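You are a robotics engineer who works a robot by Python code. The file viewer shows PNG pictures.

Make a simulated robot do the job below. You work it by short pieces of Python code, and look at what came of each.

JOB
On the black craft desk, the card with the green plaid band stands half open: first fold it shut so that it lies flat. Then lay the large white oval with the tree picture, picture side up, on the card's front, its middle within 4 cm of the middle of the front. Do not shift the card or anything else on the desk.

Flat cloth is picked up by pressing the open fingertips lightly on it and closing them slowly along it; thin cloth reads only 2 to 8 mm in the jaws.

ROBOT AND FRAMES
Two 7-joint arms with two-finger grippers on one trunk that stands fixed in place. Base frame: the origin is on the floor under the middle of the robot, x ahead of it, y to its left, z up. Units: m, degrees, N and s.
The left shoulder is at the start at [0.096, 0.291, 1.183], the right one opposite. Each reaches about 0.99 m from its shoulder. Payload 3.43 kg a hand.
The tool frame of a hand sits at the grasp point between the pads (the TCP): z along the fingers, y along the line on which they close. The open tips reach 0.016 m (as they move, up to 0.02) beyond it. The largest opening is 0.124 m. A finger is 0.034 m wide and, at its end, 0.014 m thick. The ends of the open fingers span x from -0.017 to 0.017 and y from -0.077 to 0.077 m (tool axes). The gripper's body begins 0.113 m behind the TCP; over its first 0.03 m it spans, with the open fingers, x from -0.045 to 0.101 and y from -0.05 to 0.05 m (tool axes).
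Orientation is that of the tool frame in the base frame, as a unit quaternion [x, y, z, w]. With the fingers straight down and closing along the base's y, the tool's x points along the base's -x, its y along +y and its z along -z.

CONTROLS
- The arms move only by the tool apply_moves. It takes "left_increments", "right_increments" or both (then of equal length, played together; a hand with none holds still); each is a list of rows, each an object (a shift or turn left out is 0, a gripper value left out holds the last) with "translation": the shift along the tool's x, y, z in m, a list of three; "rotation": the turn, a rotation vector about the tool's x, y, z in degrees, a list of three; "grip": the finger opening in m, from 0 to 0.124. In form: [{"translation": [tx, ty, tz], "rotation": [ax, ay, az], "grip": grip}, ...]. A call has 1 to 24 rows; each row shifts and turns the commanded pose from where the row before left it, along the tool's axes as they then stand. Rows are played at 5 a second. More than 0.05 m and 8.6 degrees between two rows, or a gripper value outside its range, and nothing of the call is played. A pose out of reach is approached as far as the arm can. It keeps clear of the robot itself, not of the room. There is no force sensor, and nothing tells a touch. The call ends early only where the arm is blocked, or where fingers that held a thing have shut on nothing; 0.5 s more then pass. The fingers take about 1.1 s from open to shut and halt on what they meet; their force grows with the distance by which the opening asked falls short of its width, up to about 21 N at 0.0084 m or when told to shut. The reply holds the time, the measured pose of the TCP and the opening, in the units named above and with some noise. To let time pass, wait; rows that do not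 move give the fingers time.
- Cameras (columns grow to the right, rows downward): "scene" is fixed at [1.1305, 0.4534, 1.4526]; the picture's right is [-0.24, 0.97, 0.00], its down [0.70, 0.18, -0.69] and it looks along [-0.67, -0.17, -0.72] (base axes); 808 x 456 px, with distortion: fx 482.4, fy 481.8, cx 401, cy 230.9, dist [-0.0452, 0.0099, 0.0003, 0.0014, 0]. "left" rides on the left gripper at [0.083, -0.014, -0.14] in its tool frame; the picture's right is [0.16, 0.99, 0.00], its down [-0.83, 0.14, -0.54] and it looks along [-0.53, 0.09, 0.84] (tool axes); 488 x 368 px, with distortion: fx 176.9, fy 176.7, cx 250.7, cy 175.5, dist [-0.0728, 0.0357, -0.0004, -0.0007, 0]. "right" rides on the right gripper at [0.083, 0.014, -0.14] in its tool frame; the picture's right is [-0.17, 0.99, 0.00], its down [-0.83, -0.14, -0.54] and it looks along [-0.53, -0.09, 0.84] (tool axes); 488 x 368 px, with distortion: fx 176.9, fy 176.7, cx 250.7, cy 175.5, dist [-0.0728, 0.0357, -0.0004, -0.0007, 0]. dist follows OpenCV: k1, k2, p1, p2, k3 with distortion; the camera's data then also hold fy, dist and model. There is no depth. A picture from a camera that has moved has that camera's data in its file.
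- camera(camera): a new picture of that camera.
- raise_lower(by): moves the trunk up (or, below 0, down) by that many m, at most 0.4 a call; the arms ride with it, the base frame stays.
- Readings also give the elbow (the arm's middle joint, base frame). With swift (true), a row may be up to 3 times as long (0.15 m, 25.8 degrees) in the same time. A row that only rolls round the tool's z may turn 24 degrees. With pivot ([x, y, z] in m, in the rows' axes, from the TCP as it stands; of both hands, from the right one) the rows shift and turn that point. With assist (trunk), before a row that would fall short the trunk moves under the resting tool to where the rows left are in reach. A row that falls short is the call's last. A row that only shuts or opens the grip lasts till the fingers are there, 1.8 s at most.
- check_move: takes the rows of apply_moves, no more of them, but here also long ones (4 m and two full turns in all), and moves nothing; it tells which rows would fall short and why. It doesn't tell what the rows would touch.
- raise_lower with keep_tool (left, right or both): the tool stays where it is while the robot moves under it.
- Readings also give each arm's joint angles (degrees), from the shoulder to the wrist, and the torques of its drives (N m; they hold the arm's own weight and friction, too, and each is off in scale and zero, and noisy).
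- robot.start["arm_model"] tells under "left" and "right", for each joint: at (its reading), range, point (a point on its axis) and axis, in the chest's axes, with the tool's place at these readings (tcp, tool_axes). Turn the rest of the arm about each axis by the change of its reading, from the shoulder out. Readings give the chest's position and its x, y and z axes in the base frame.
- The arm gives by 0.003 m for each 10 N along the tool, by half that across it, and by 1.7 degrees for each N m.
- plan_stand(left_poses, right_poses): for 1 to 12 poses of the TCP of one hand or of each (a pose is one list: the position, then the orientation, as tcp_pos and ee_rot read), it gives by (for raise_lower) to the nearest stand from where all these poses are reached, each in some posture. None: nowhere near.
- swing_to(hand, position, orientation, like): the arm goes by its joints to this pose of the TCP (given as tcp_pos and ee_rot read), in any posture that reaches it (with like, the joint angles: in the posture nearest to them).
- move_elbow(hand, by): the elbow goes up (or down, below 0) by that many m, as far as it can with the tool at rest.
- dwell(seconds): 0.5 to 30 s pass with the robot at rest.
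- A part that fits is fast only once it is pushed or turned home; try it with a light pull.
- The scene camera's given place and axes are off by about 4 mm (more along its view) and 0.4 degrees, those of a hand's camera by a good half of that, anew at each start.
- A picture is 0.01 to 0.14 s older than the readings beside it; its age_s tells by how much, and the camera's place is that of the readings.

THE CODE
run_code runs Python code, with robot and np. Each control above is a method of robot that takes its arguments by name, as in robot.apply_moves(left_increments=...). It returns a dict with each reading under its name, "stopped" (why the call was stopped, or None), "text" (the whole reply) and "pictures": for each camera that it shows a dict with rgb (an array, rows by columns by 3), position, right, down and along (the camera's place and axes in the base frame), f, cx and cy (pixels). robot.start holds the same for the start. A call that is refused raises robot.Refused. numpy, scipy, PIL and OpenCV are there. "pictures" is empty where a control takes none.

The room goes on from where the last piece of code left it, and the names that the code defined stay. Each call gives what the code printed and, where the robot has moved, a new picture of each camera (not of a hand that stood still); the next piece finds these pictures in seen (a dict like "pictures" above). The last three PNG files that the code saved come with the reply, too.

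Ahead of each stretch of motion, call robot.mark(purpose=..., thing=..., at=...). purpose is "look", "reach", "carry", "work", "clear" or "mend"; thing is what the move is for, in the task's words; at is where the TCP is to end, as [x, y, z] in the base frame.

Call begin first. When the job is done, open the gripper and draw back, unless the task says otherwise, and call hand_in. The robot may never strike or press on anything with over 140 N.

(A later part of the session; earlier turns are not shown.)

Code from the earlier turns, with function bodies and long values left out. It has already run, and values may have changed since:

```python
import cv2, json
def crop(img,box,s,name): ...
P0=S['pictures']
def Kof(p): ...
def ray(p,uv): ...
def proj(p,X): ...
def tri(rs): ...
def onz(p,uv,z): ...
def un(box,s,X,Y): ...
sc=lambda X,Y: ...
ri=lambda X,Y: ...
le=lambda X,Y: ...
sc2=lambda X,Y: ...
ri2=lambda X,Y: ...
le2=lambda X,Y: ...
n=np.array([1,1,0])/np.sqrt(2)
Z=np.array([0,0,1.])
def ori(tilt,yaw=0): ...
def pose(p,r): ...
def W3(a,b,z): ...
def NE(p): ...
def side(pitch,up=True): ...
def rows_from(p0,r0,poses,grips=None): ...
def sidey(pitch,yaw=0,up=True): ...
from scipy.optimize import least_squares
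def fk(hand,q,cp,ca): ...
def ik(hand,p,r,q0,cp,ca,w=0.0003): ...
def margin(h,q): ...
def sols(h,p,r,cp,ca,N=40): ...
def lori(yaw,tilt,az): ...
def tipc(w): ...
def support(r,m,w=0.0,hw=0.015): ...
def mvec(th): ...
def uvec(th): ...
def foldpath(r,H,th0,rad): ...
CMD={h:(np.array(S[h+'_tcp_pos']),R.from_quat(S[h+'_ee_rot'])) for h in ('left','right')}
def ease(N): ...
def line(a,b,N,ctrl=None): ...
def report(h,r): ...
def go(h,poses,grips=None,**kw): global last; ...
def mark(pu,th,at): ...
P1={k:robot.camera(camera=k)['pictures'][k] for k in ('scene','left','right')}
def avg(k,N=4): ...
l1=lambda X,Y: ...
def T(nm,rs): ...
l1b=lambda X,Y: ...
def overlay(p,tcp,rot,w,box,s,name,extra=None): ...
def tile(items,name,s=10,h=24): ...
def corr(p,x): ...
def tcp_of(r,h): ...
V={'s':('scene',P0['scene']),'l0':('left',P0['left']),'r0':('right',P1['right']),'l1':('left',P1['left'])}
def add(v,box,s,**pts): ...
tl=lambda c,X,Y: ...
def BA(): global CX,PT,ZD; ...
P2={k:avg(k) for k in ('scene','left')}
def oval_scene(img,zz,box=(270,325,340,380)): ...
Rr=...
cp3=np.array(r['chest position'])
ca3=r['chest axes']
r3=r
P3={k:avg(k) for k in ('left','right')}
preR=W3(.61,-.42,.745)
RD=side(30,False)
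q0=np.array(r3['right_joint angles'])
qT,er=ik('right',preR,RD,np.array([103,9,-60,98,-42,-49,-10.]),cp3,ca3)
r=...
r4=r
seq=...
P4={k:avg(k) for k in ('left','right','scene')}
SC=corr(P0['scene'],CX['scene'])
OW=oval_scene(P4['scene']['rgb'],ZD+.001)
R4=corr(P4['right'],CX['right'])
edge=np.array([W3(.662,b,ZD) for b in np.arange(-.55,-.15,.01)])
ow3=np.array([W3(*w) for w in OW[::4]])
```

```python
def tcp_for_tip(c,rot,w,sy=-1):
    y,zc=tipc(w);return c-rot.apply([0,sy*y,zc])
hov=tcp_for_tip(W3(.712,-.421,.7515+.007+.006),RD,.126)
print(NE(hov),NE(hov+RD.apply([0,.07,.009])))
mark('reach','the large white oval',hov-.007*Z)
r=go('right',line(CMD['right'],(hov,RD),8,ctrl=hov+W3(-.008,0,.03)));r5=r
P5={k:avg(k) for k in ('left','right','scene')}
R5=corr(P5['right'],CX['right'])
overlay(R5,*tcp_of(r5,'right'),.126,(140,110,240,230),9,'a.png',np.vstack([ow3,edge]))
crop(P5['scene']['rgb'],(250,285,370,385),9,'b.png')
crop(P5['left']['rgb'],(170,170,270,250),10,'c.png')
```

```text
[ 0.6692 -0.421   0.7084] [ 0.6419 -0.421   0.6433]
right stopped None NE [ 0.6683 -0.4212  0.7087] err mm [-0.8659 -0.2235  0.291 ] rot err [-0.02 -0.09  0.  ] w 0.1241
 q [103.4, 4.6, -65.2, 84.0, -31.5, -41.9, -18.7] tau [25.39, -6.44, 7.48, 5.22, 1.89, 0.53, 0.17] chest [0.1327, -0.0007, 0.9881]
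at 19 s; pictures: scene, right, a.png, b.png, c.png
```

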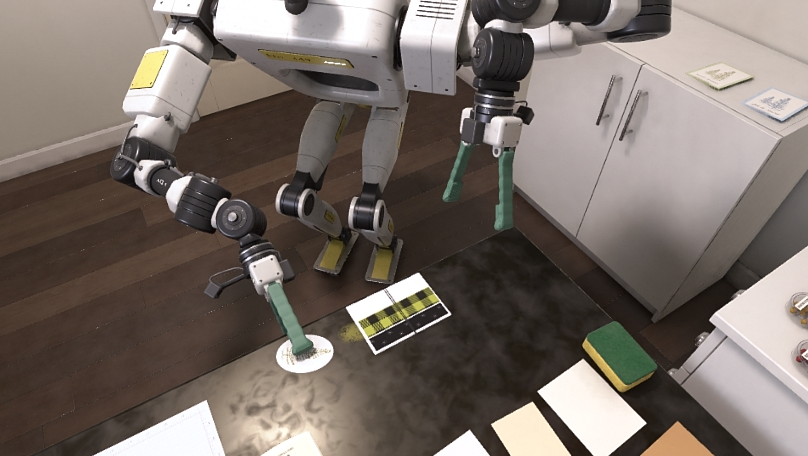

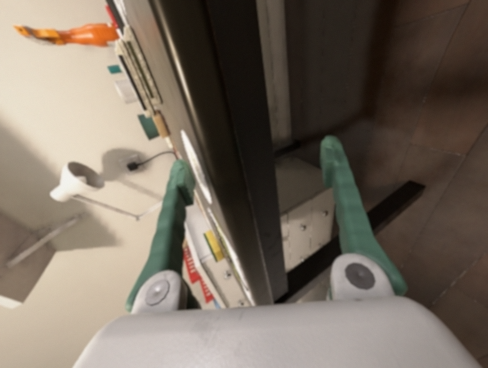

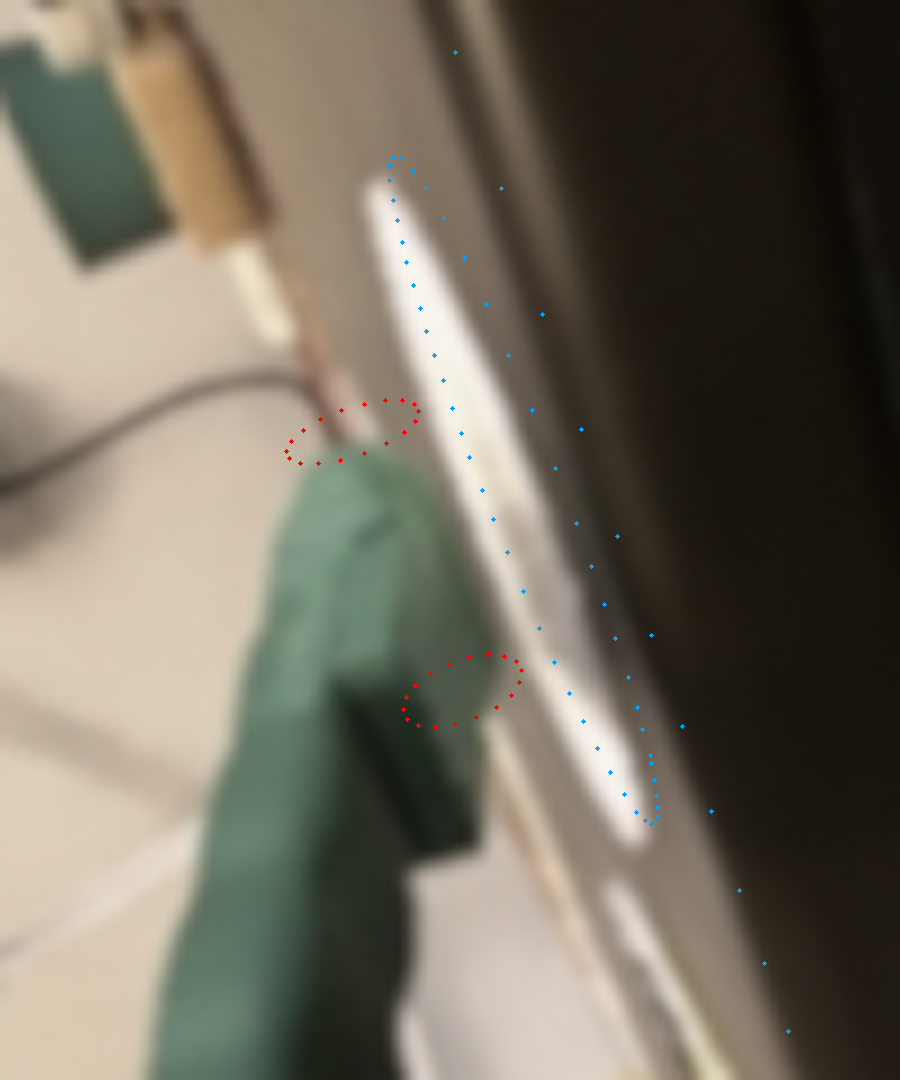

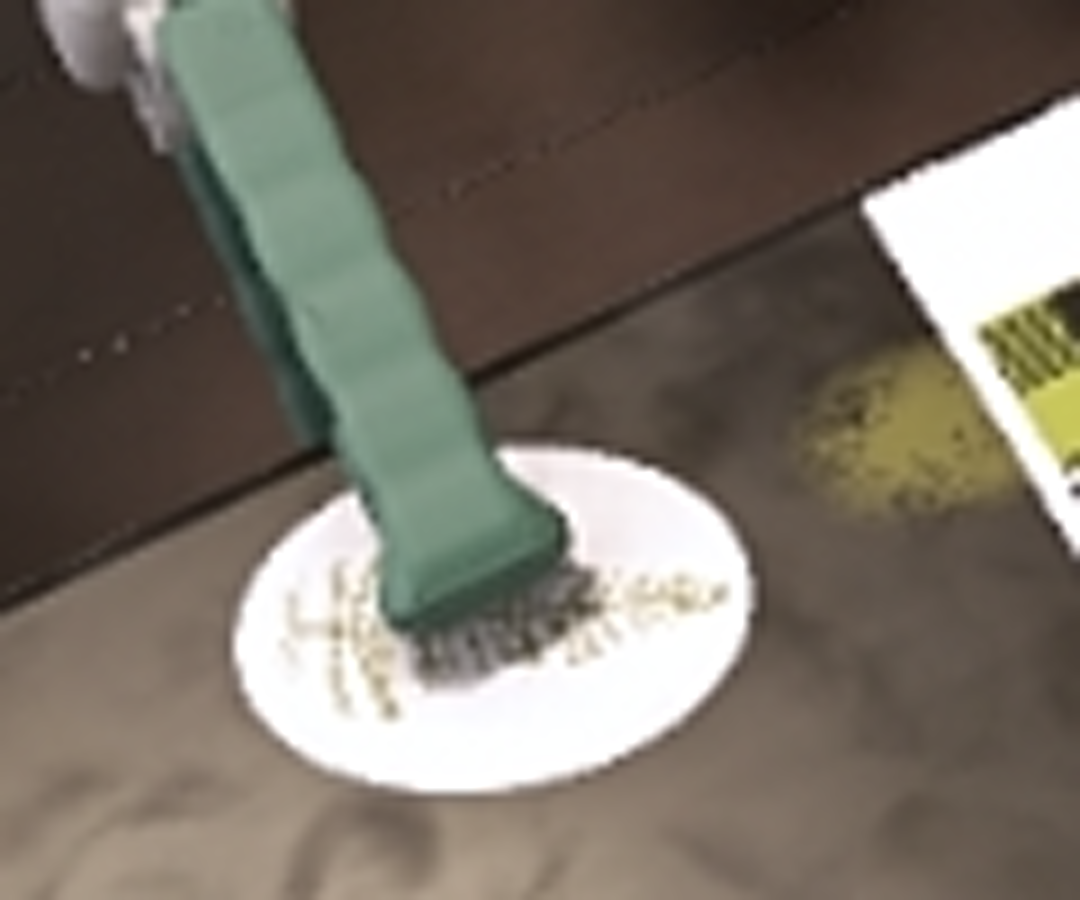

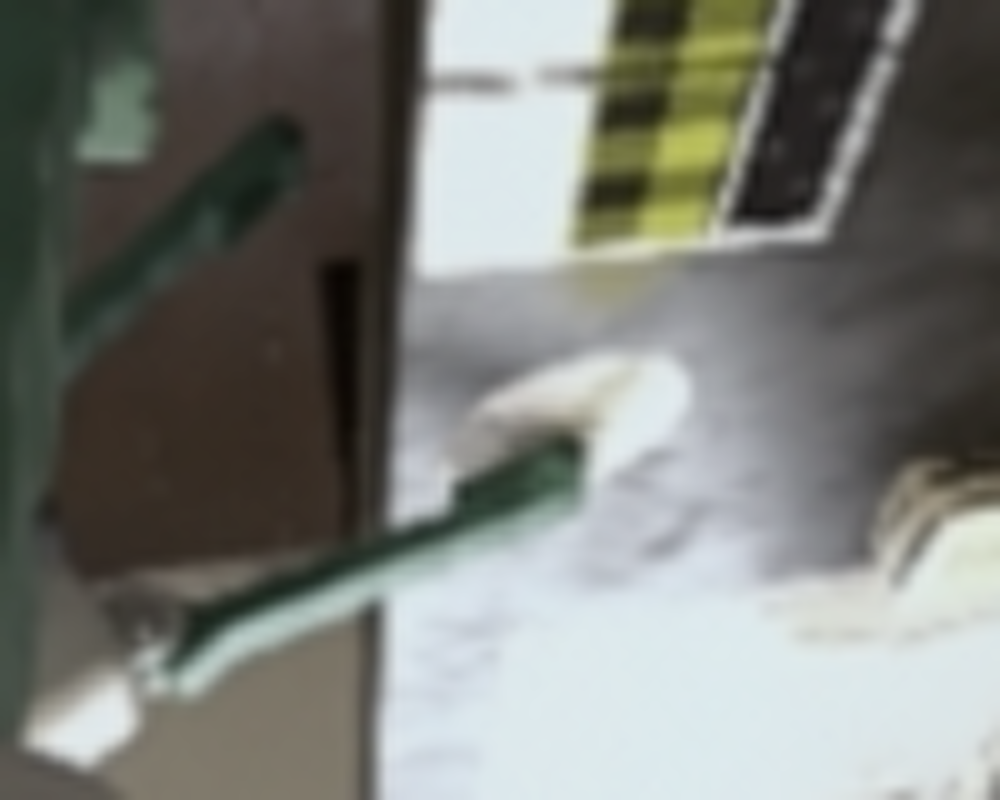

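```python
prs=hov-.0075*Z
mark('work','slide the oval over the desk edge',prs-.034*n)
r=go('right',line(CMD['right'],(prs,RD),3));r6=r
P6={k:avg(k,2) for k in ('right','scene')}
crop(P6['right']['rgb'],(140,110,240,230),9,'a.png')
crop(P6['scene']['rgb'],(250,285,370,385),9,'b.png')
```

```text
right stopped None NE [ 0.6679 -0.4213  0.7037] err mm [-1.2194 -0.2942  2.791 ] rot err [ 0.07 -0.12  0.02] w 0.1241
 q [103.0, 4.7, -65.8, 83.7, -30.2, -41.5, -19.4] tau [21.96, -5.82, 6.26, 4.19, 1.08, 0.44, 0.24] chest [0.1324, -0.0008, 0.9882]
at 20 s; pictures: scene, right, a.png, b.png
```

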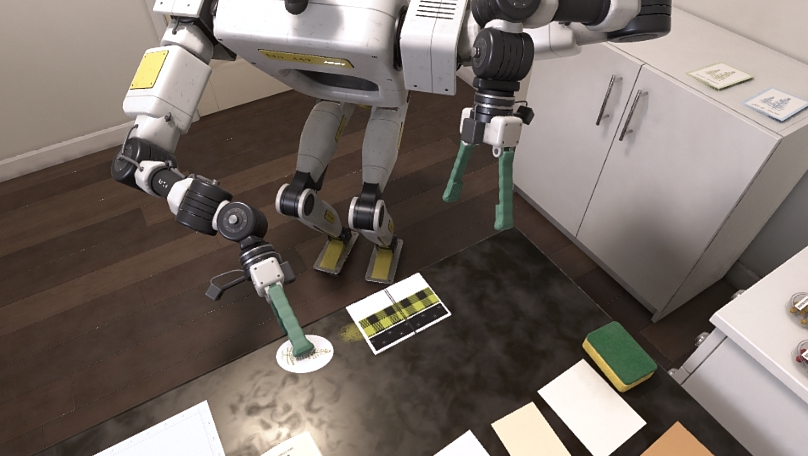

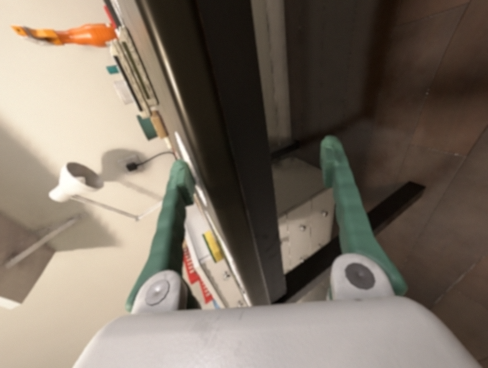

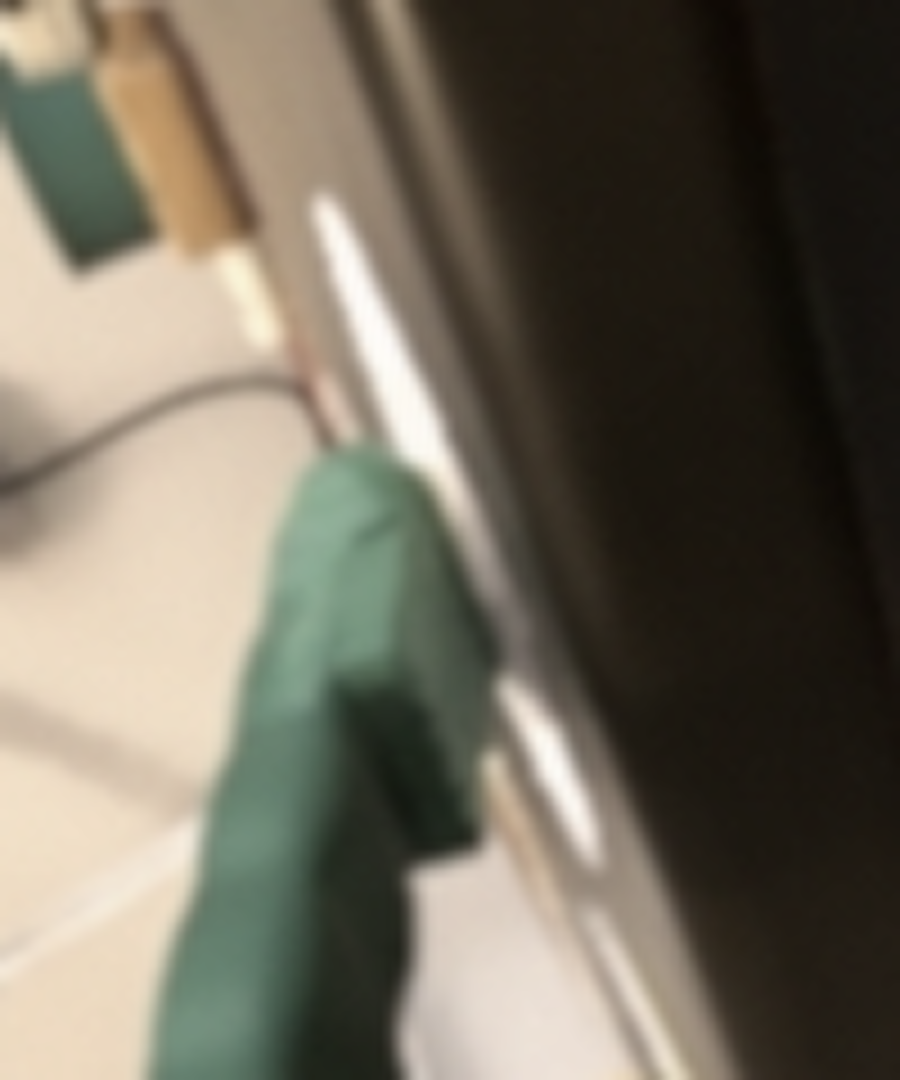

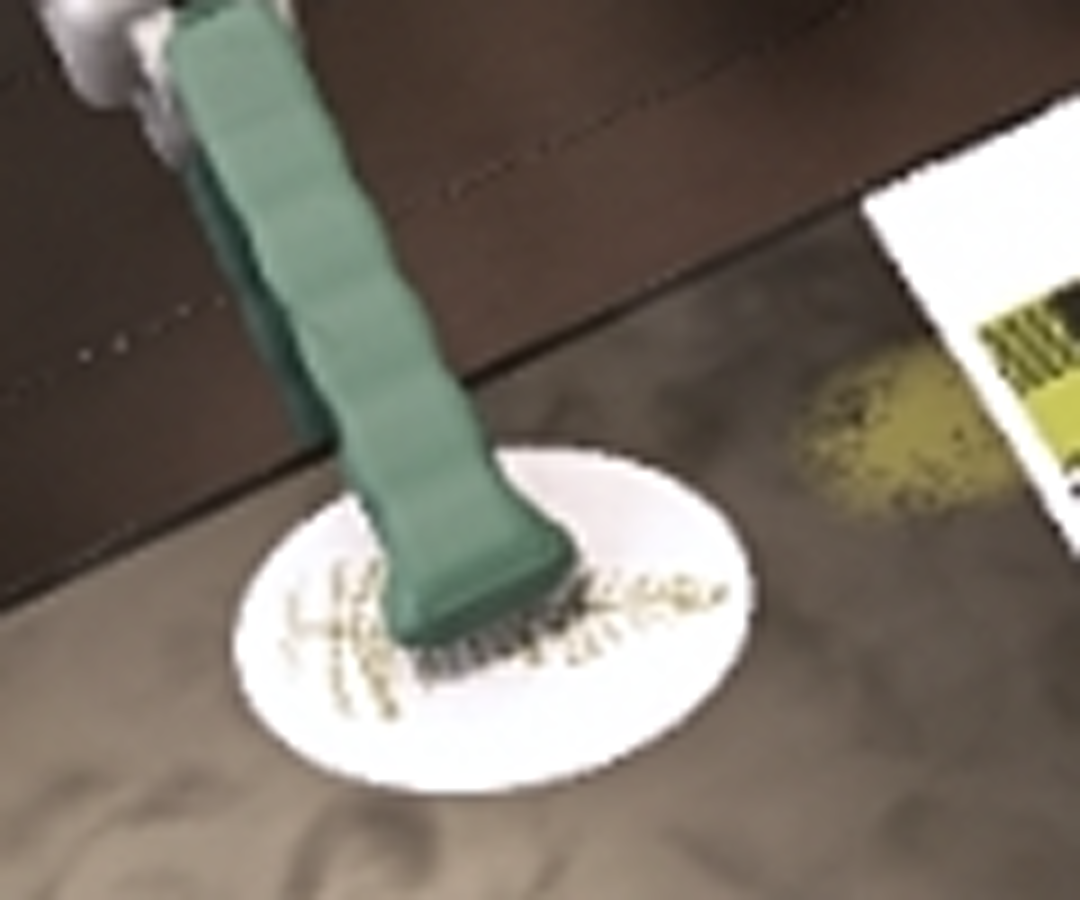

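```python
end=prs-.033*n+.0007*Z
r=go('right',line(CMD['right'],(end,RD),9));r7=r
P7={k:avg(k,3) for k in ('right','scene','left')}
crop(P7['right']['rgb'],(140,110,240,230),9,'a.png')
crop(P7['scene']['rgb'],(250,285,370,385),9,'b.png')
crop(P7['left']['rgb'],(170,170,270,250),10,'c.png')
```

```text
right stopped None NE [ 0.637  -0.4196  0.7034] err mm [0.8093 1.4028 1.791 ] rot err [ 0.01 -0.27  0.06] w 0.1241
 q [101.7, 8.8, -66.1, 91.3, -31.7, -44.1, -16.6] tau [22.64, -3.6, 6.75, 3.72, 0.92, 0.28, 0.2] chest [0.1325, -0.0007, 0.988]
at 22 s; pictures: scene, right, a.png, b.png, c.png
```

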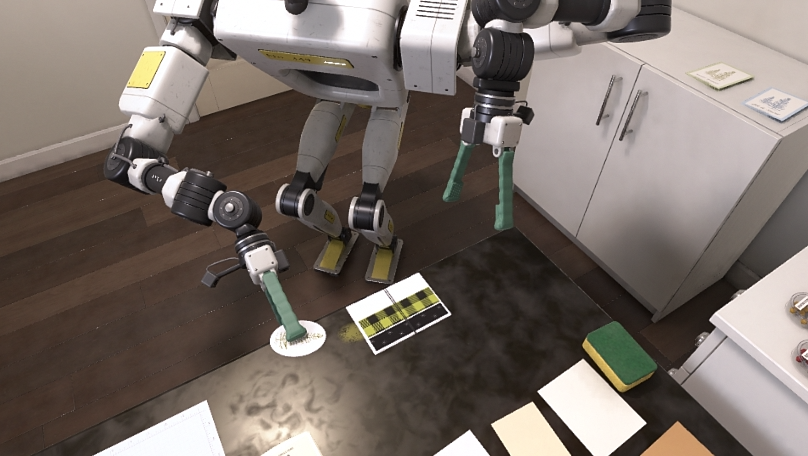

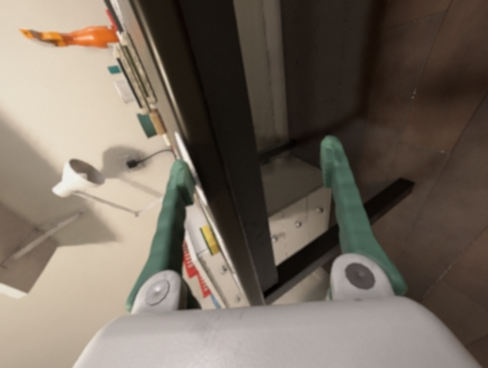

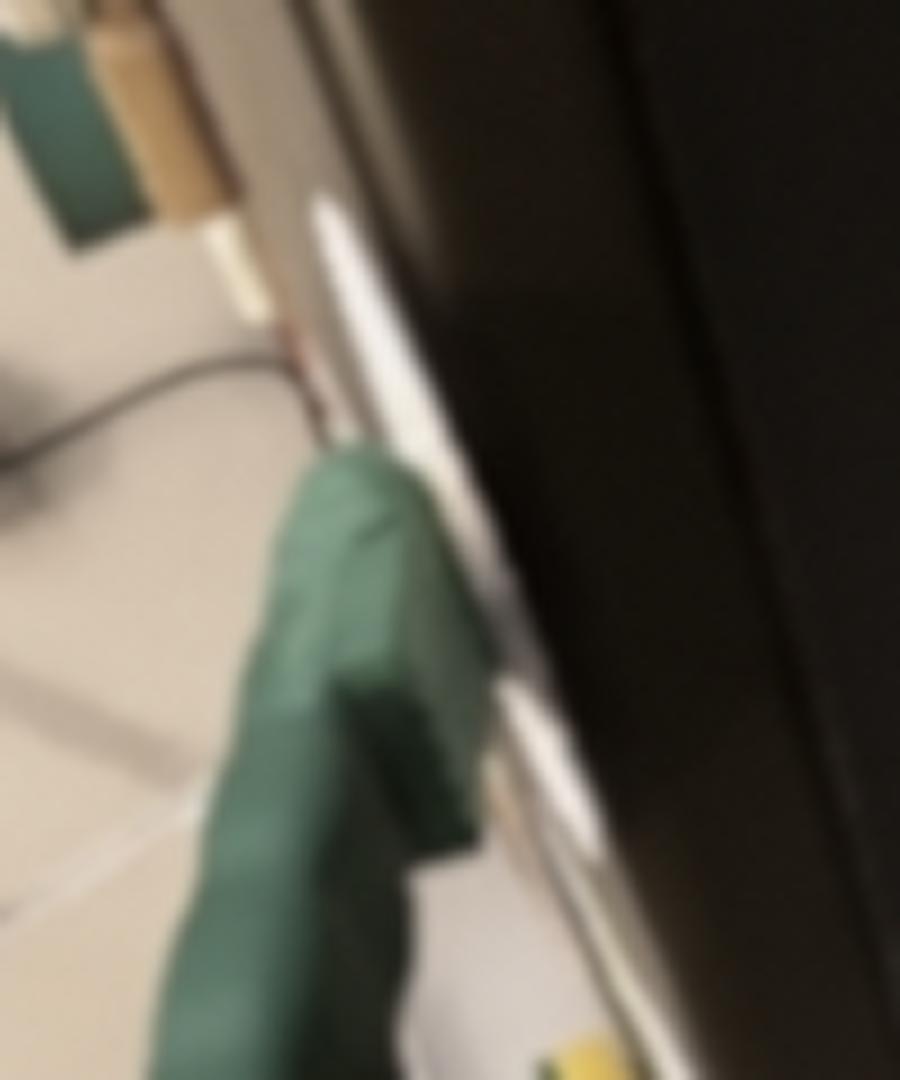

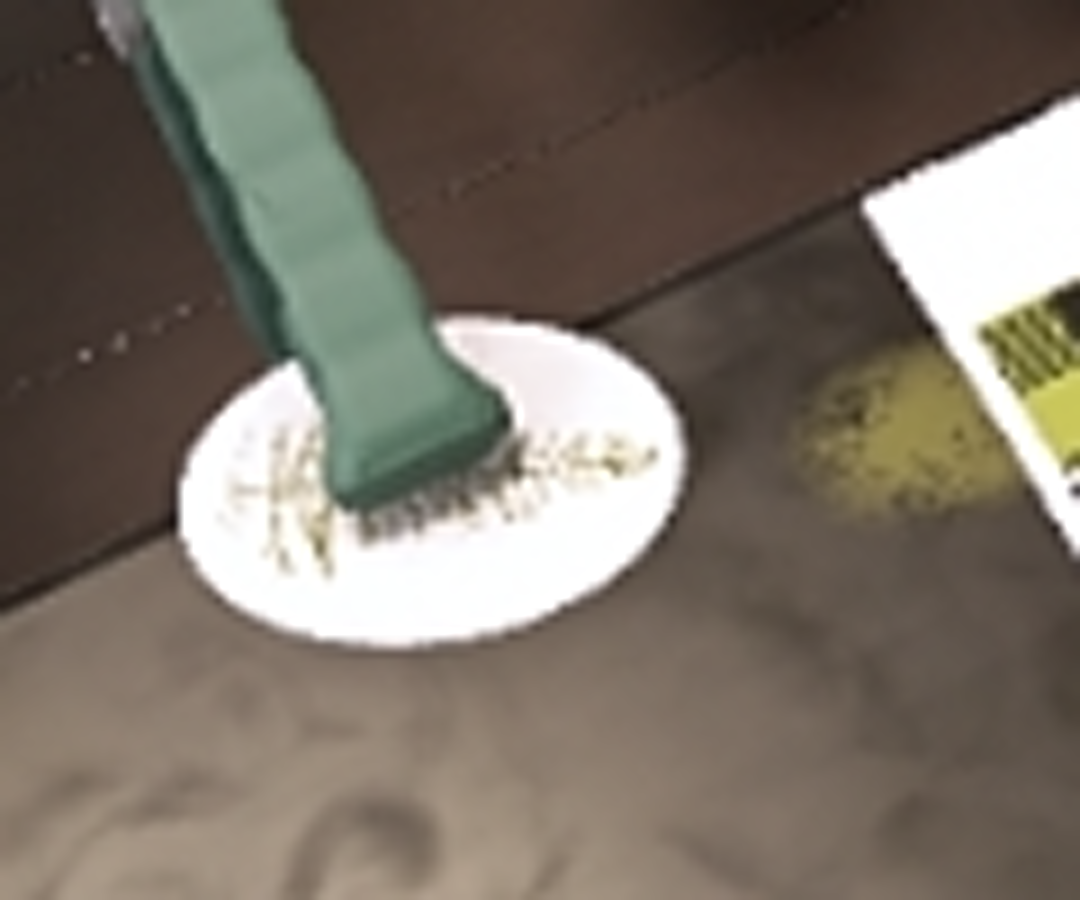

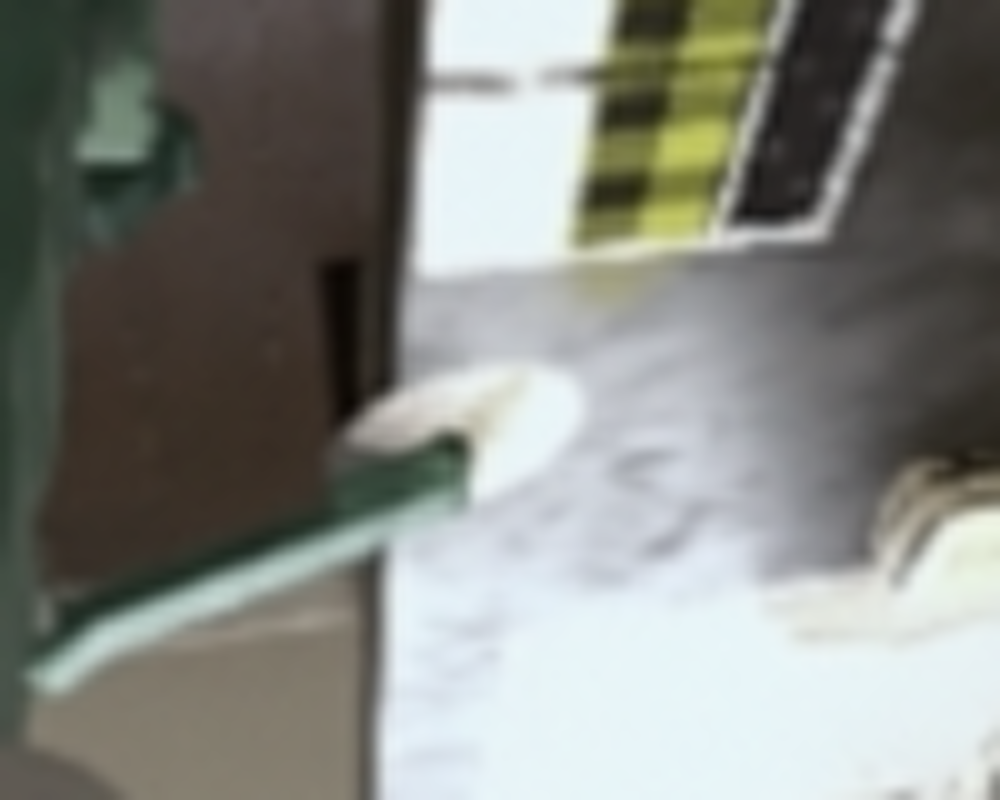

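```python
def oval_fit(img,zz,box,x0,thr=200):
    s=6
    im=cv2.resize(np.ascontiguousarray(img[box[1]:box[3],box[0]:box[2]]),None,fx=s,fy=s,interpolation=cv2.INTER_CUBIC).min(2)
    cs,_=cv2.findContours((im>thr).astype(np.uint8),cv2.RETR_EXTERNAL,cv2.CHAIN_APPROX_NONE)
    c=max(cs,key=cv2.contourArea)[::4,0]
    Wp=np.array([NE(onz(SC,un(box,s,*q),zz)) for q in c])[:,:2]
    def f(x):
        d=Wp-x[:2];u=d@[np.cos(x[2]),np.sin(x[2])];v=d@[-np.sin(x[2]),np.cos(x[2])]
        return (np.hypot(u/.0458,v/.0338)-1)*40
    x=least_squares(f,x0,loss='cauchy',f_scale=.5,x_scale=[.001,.001,.02]).x
    return x[0],x[1],np.degrees(x[2])
print(oval_fit(P7['scene']['rgb'],ZD+.001,(262,312,335,365),[.68,-.42,1.13]))
L3=corr(P3['left'],CX['left']);L1=corr(P1['left'],CX['left']);L2=corr(P2['left'],CX['left'])
print(NE(L3['position']),NE(L1['position']),NE(L2['position']))
for zz in (.746,.72):
    print(zz,NE(onz(L3,un((170,170),10,385,0),zz)),NE(onz(L1,un((205,35),7,125,30),zz)),NE(onz(L2,un((130,10),5,25,160),zz)),NE(onz(L2,un((130,10),5,135,600),zz)))
print(NE(onz(SC,un((250,285),9,100,545),.748)),NE(onz(SC,un((250,285),9,680,283),.748)))
```

```text
(np.float64(0.6791203981037401), np.float64(-0.41967092648249277), np.float64(64.36326871616009))
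[0.6274 0.0528 0.9808] [ 0.6204 -0.1197  0.9598] [ 0.6835 -0.1266  0.8823]
0.746 [ 0.6592 -0.2275  0.746 ] [ 0.6574 -0.1698  0.746 ] [ 0.6559 -0.1672  0.746 ] [ 0.6567 -0.2306  0.746 ]
0.72 [ 0.6627 -0.2586  0.72  ] [ 0.6619 -0.1759  0.72  ] [ 0.6506 -0.175   0.72  ] [ 0.6516 -0.2505  0.72  ]
[ 0.6593 -0.4773  0.748 ] [ 0.6619 -0.3618  0.748 ]
at 22 s; pictures: none, as the robot has not moved
```

```python
RP=side(1,False)
a=end-.003*n
c0=a+RD.apply([0,-tipc(.126)[0],tipc(.126)[1]])
goal=W3(.635,-.433,.752);wg=.026
c1=goal+RP.apply([0,-tipc(wg)[0],tipc(wg)[1]])
ps=[(end-.0015*n,RD),(a,RD),(a+.004*Z,RD),(a+.011*Z,RD)];gs=[None]*4
c0=c0+.011*Z
for s in ease(12):
    rot=side(30+(1-30)*s,False);w=.126+(wg-.126)*s
    c=c0+(c1-c0)*s+.009*np.sin(np.pi*s)*Z
    ps.append((tcp_for_tip(c,rot,w),rot));gs.append(min(w,.124))
    print(NE(ps[-1][0]),NE(c),NE(ps[-1][0]+rot.apply([0,*tipc(w)])))
mark('reach',"the oval's overhanging rim",goal+.004*n)
r=go('right',ps,gs);r8=r
P8={k:avg(k,3) for k in ('right','scene','left')}
crop((255*(P8['right']['rgb']/255.)**.7).astype(np.uint8),(200,100,320,220),8,'a.png')
crop(P8['scene']['rgb'],(240,275,360,375),9,'b.png')
crop(P8['left']['rgb'],(170,170,270,250),10,'c.png')
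print(oval_fit(P8['scene']['rgb'],ZD+.001,(262,312,335,365),[.68,-.42,1.13]))
```

```text
[ 0.6334 -0.4212  0.7136] [ 0.6755 -0.4212  0.7692] [ 0.6074 -0.4212  0.6489]
[ 0.634  -0.4218  0.7166] [ 0.6741 -0.4218  0.7708] [ 0.6114 -0.4218  0.6532]
[ 0.6349 -0.4228  0.7213] [ 0.6718 -0.4228  0.7731] [ 0.6173 -0.4228  0.6602]
[ 0.6359 -0.424   0.7273] [ 0.6688 -0.424   0.7758] [ 0.6243 -0.424   0.6698]
[ 0.6367 -0.4254  0.7336] [ 0.6653 -0.4254  0.7781] [ 0.6313 -0.4254  0.6809]
[ 0.6372 -0.427   0.7393] [ 0.6616 -0.427   0.7792] [ 0.6375 -0.427   0.6925]
[ 0.6372 -0.4286  0.7438] [ 0.6578 -0.4286  0.7789] [ 0.6421 -0.4286  0.7035]
[ 0.6369 -0.43    0.7471] [ 0.6543 -0.43    0.7774] [ 0.645  -0.43    0.7131]
[ 0.6363 -0.4312  0.7493] [ 0.6513 -0.4312  0.7753] [ 0.6463 -0.4312  0.7209]
[ 0.6357 -0.4322  0.7508] [ 0.649  -0.4322  0.7735] [ 0.6466 -0.4322  0.7268]
[ 0.6352 -0.4328  0.7517] [ 0.6476 -0.4328  0.7722] [ 0.6465 -0.4328  0.7305]
[ 0.635 -0.433  0.752] [ 0.6471 -0.433   0.7718] [ 0.6464 -0.433   0.7318]
right stopped None NE [ 0.6348 -0.4335  0.7527] err mm [-0.1595 -0.4565  0.7   ] rot err [-0.04  0.04 -0.  ] w 0.0275
 q [93.6, 14.2, -75.6, 93.8, 14.4, -24.9, -42.8] tau [22.37, -4.75, 7.92, 5.32, 1.8, 1.04, 0.07] chest [0.1325, -0.0007, 0.9884]
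(np.float64(0.6753577951600198), np.float64(-0.41997895367918947), np.float64(65.16289106715863))
at 26 s; pictures: scene, right, a.png, b.png, c.png
```

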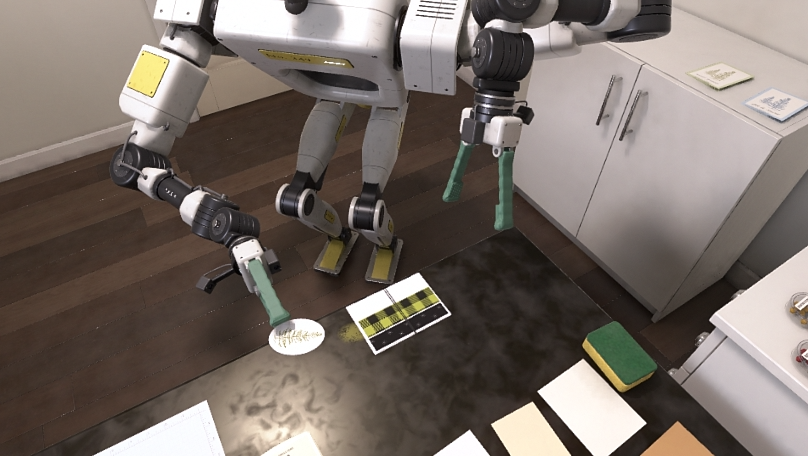

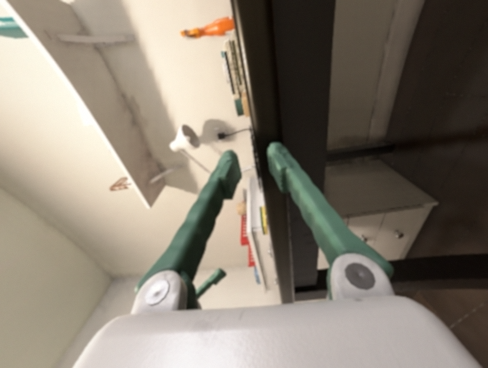

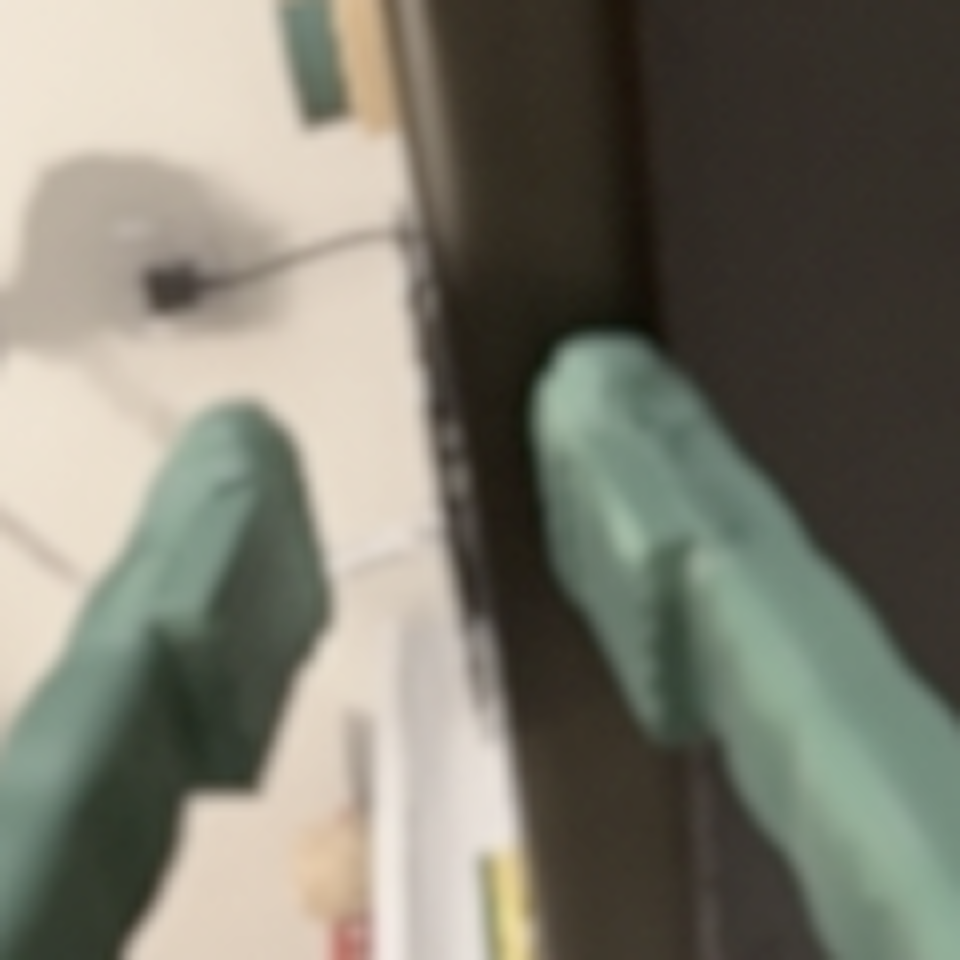

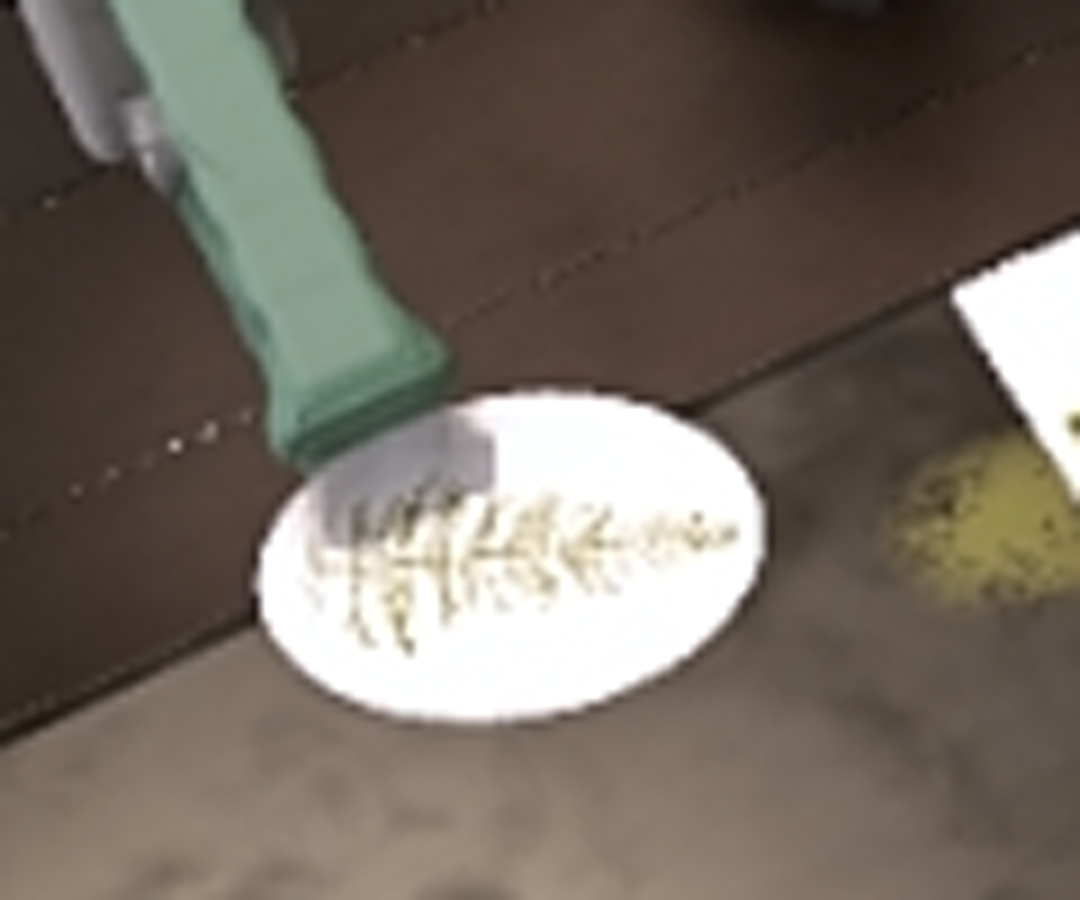

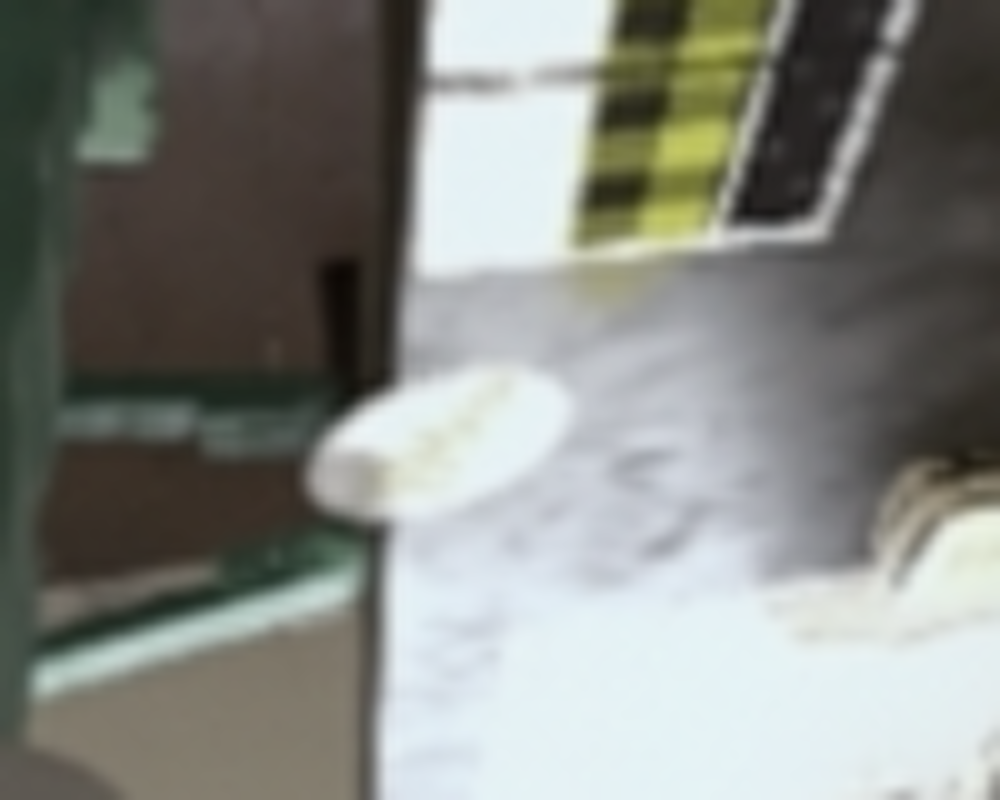

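```python
pin=W3(.6395,-.433,.752)
ps=[(goal+.001*n,RP),(goal+.003*n,RP),(pin,RP),(pin,RP),(pin,RP)]
r=go('right',ps,[.020,.014,.014,0.0,0.0]);r9=r
P9={k:avg(k,3) for k in ('right','scene','left')}
crop((255*(P9['right']['rgb']/255.)**.7).astype(np.uint8),(200,100,320,220),8,'a.png')
crop(P9['scene']['rgb'],(240,275,360,375),9,'b.png')
crop(P9['left']['rgb'],(170,170,270,250),10,'c.png')
print(oval_fit(P9['scene']['rgb'],ZD+.001,(262,312,335,365),[.68,-.42,1.13]))
```

```text
right stopped None NE [ 0.64   -0.4331  0.7525] err mm [ 0.5023 -0.1029  0.5   ] rot err [ 0.01 -0.07  0.1 ] w 0.0001
 q [93.8, 13.6, -75.5, 92.8, 14.3, -24.4, -42.8] tau [22.66, -4.55, 8.06, 6.62, 1.7, 0.96, 0.09] chest [0.1326, -0.0007, 0.9884]
(np.float64(0.6752658915233652), np.float64(-0.41997100709137297), np.float64(65.00278989230073))
at 27 s; pictures: scene, right, a.png, b.png, c.png
```

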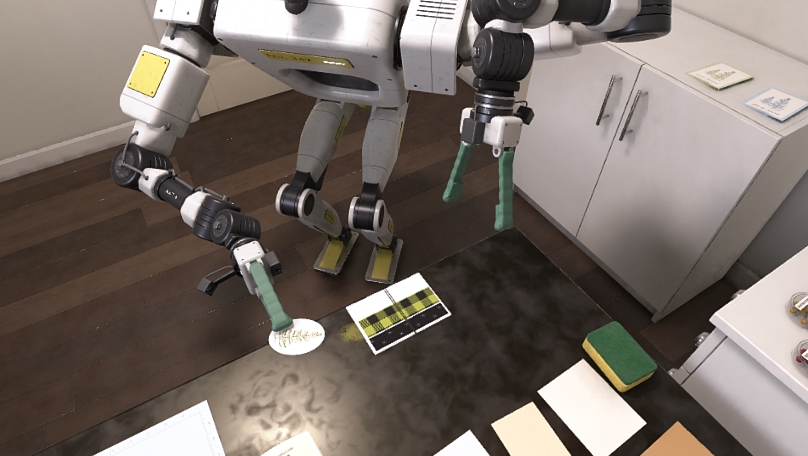

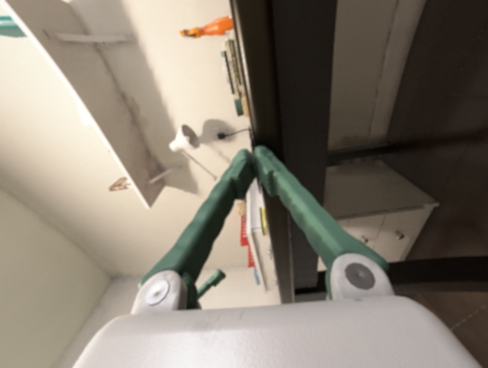

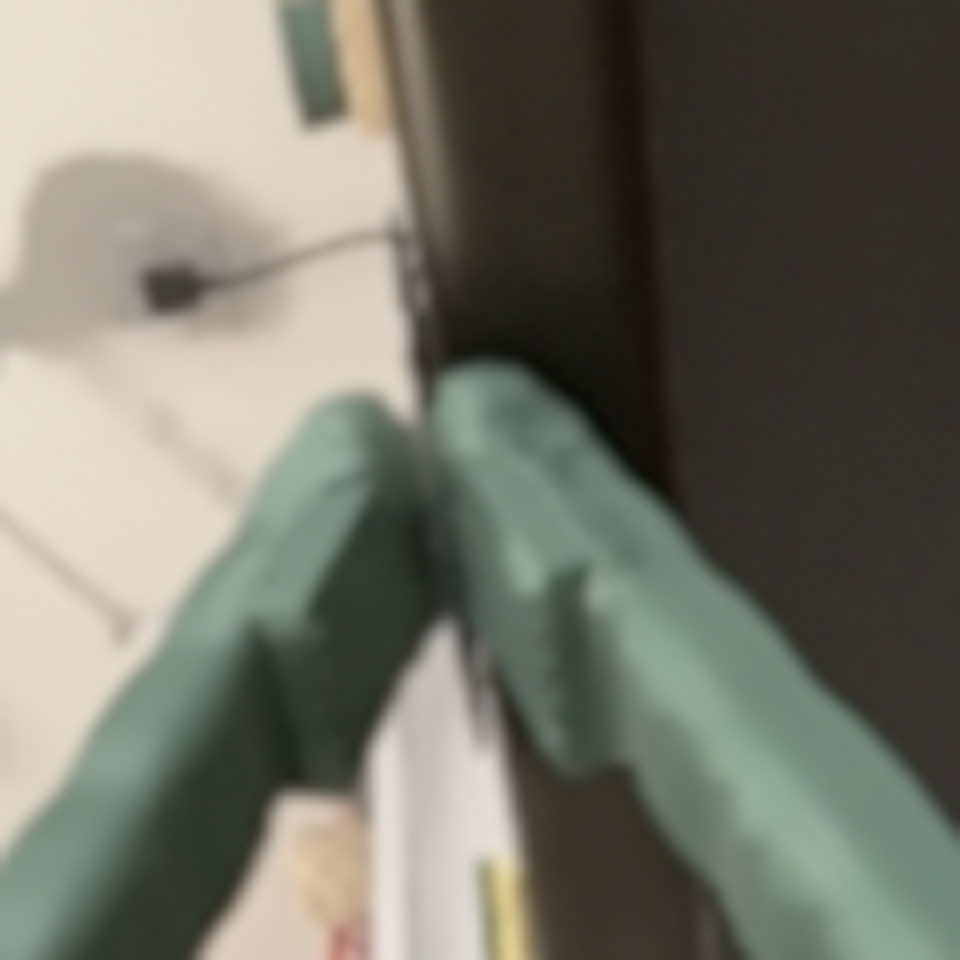

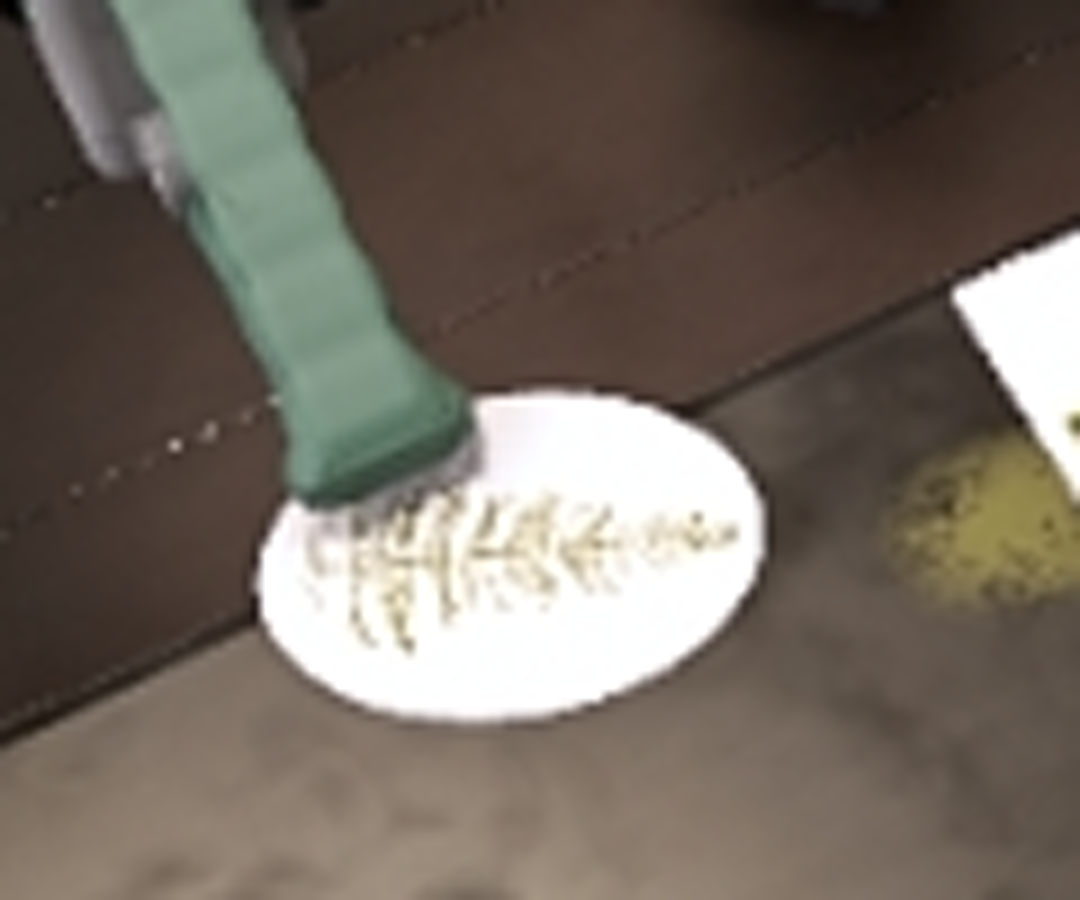

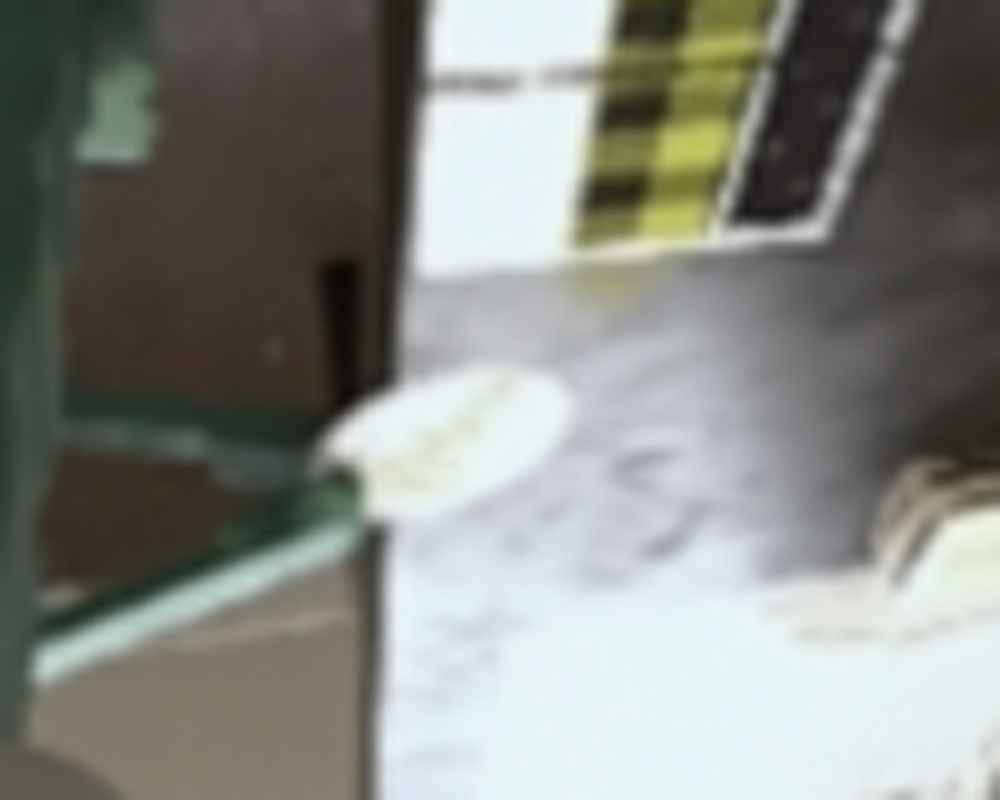

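```python
mark('carry','the large white oval',W3(.640,-.263,.754))
lift=W3(.643,-.418,.785)
r=go('right',line(CMD['right'],(lift,RP),6,ctrl=pin+.03*Z));r10=r
P10={k:avg(k,3) for k in ('right','scene','left')}
crop((255*(P10['right']['rgb']/255.)**.7).astype(np.uint8),(200,100,320,220),8,'a.png')
crop(P10['scene']['rgb'],(240,275,360,375),9,'b.png')
crop(P10['left']['rgb'],(170,170,270,250),10,'c.png')
print(oval_fit(P10['scene']['rgb'],ZD+.034,(255,300,338,365),[.68,-.41,1.13]))
```

```text
right stopped None NE [ 0.6425 -0.4187  0.7852] err mm [-0.4521 -0.6779  0.2   ] rot err [ 0.01 -0.07  0.1 ] w 0.0001
 q [95.3, 12.4, -74.1, 95.7, 12.5, -29.2, -42.5] tau [22.66, -5.11, 8.1, 5.56, 1.83, 0.91, 0.02] chest [0.1326, -0.0007, 0.9884]
(np.float64(0.679225834773704), np.float64(-0.4057826156462157), np.float64(64.27816010054417))
at 29 s; pictures: scene, right, a.png, b.png, c.png
```

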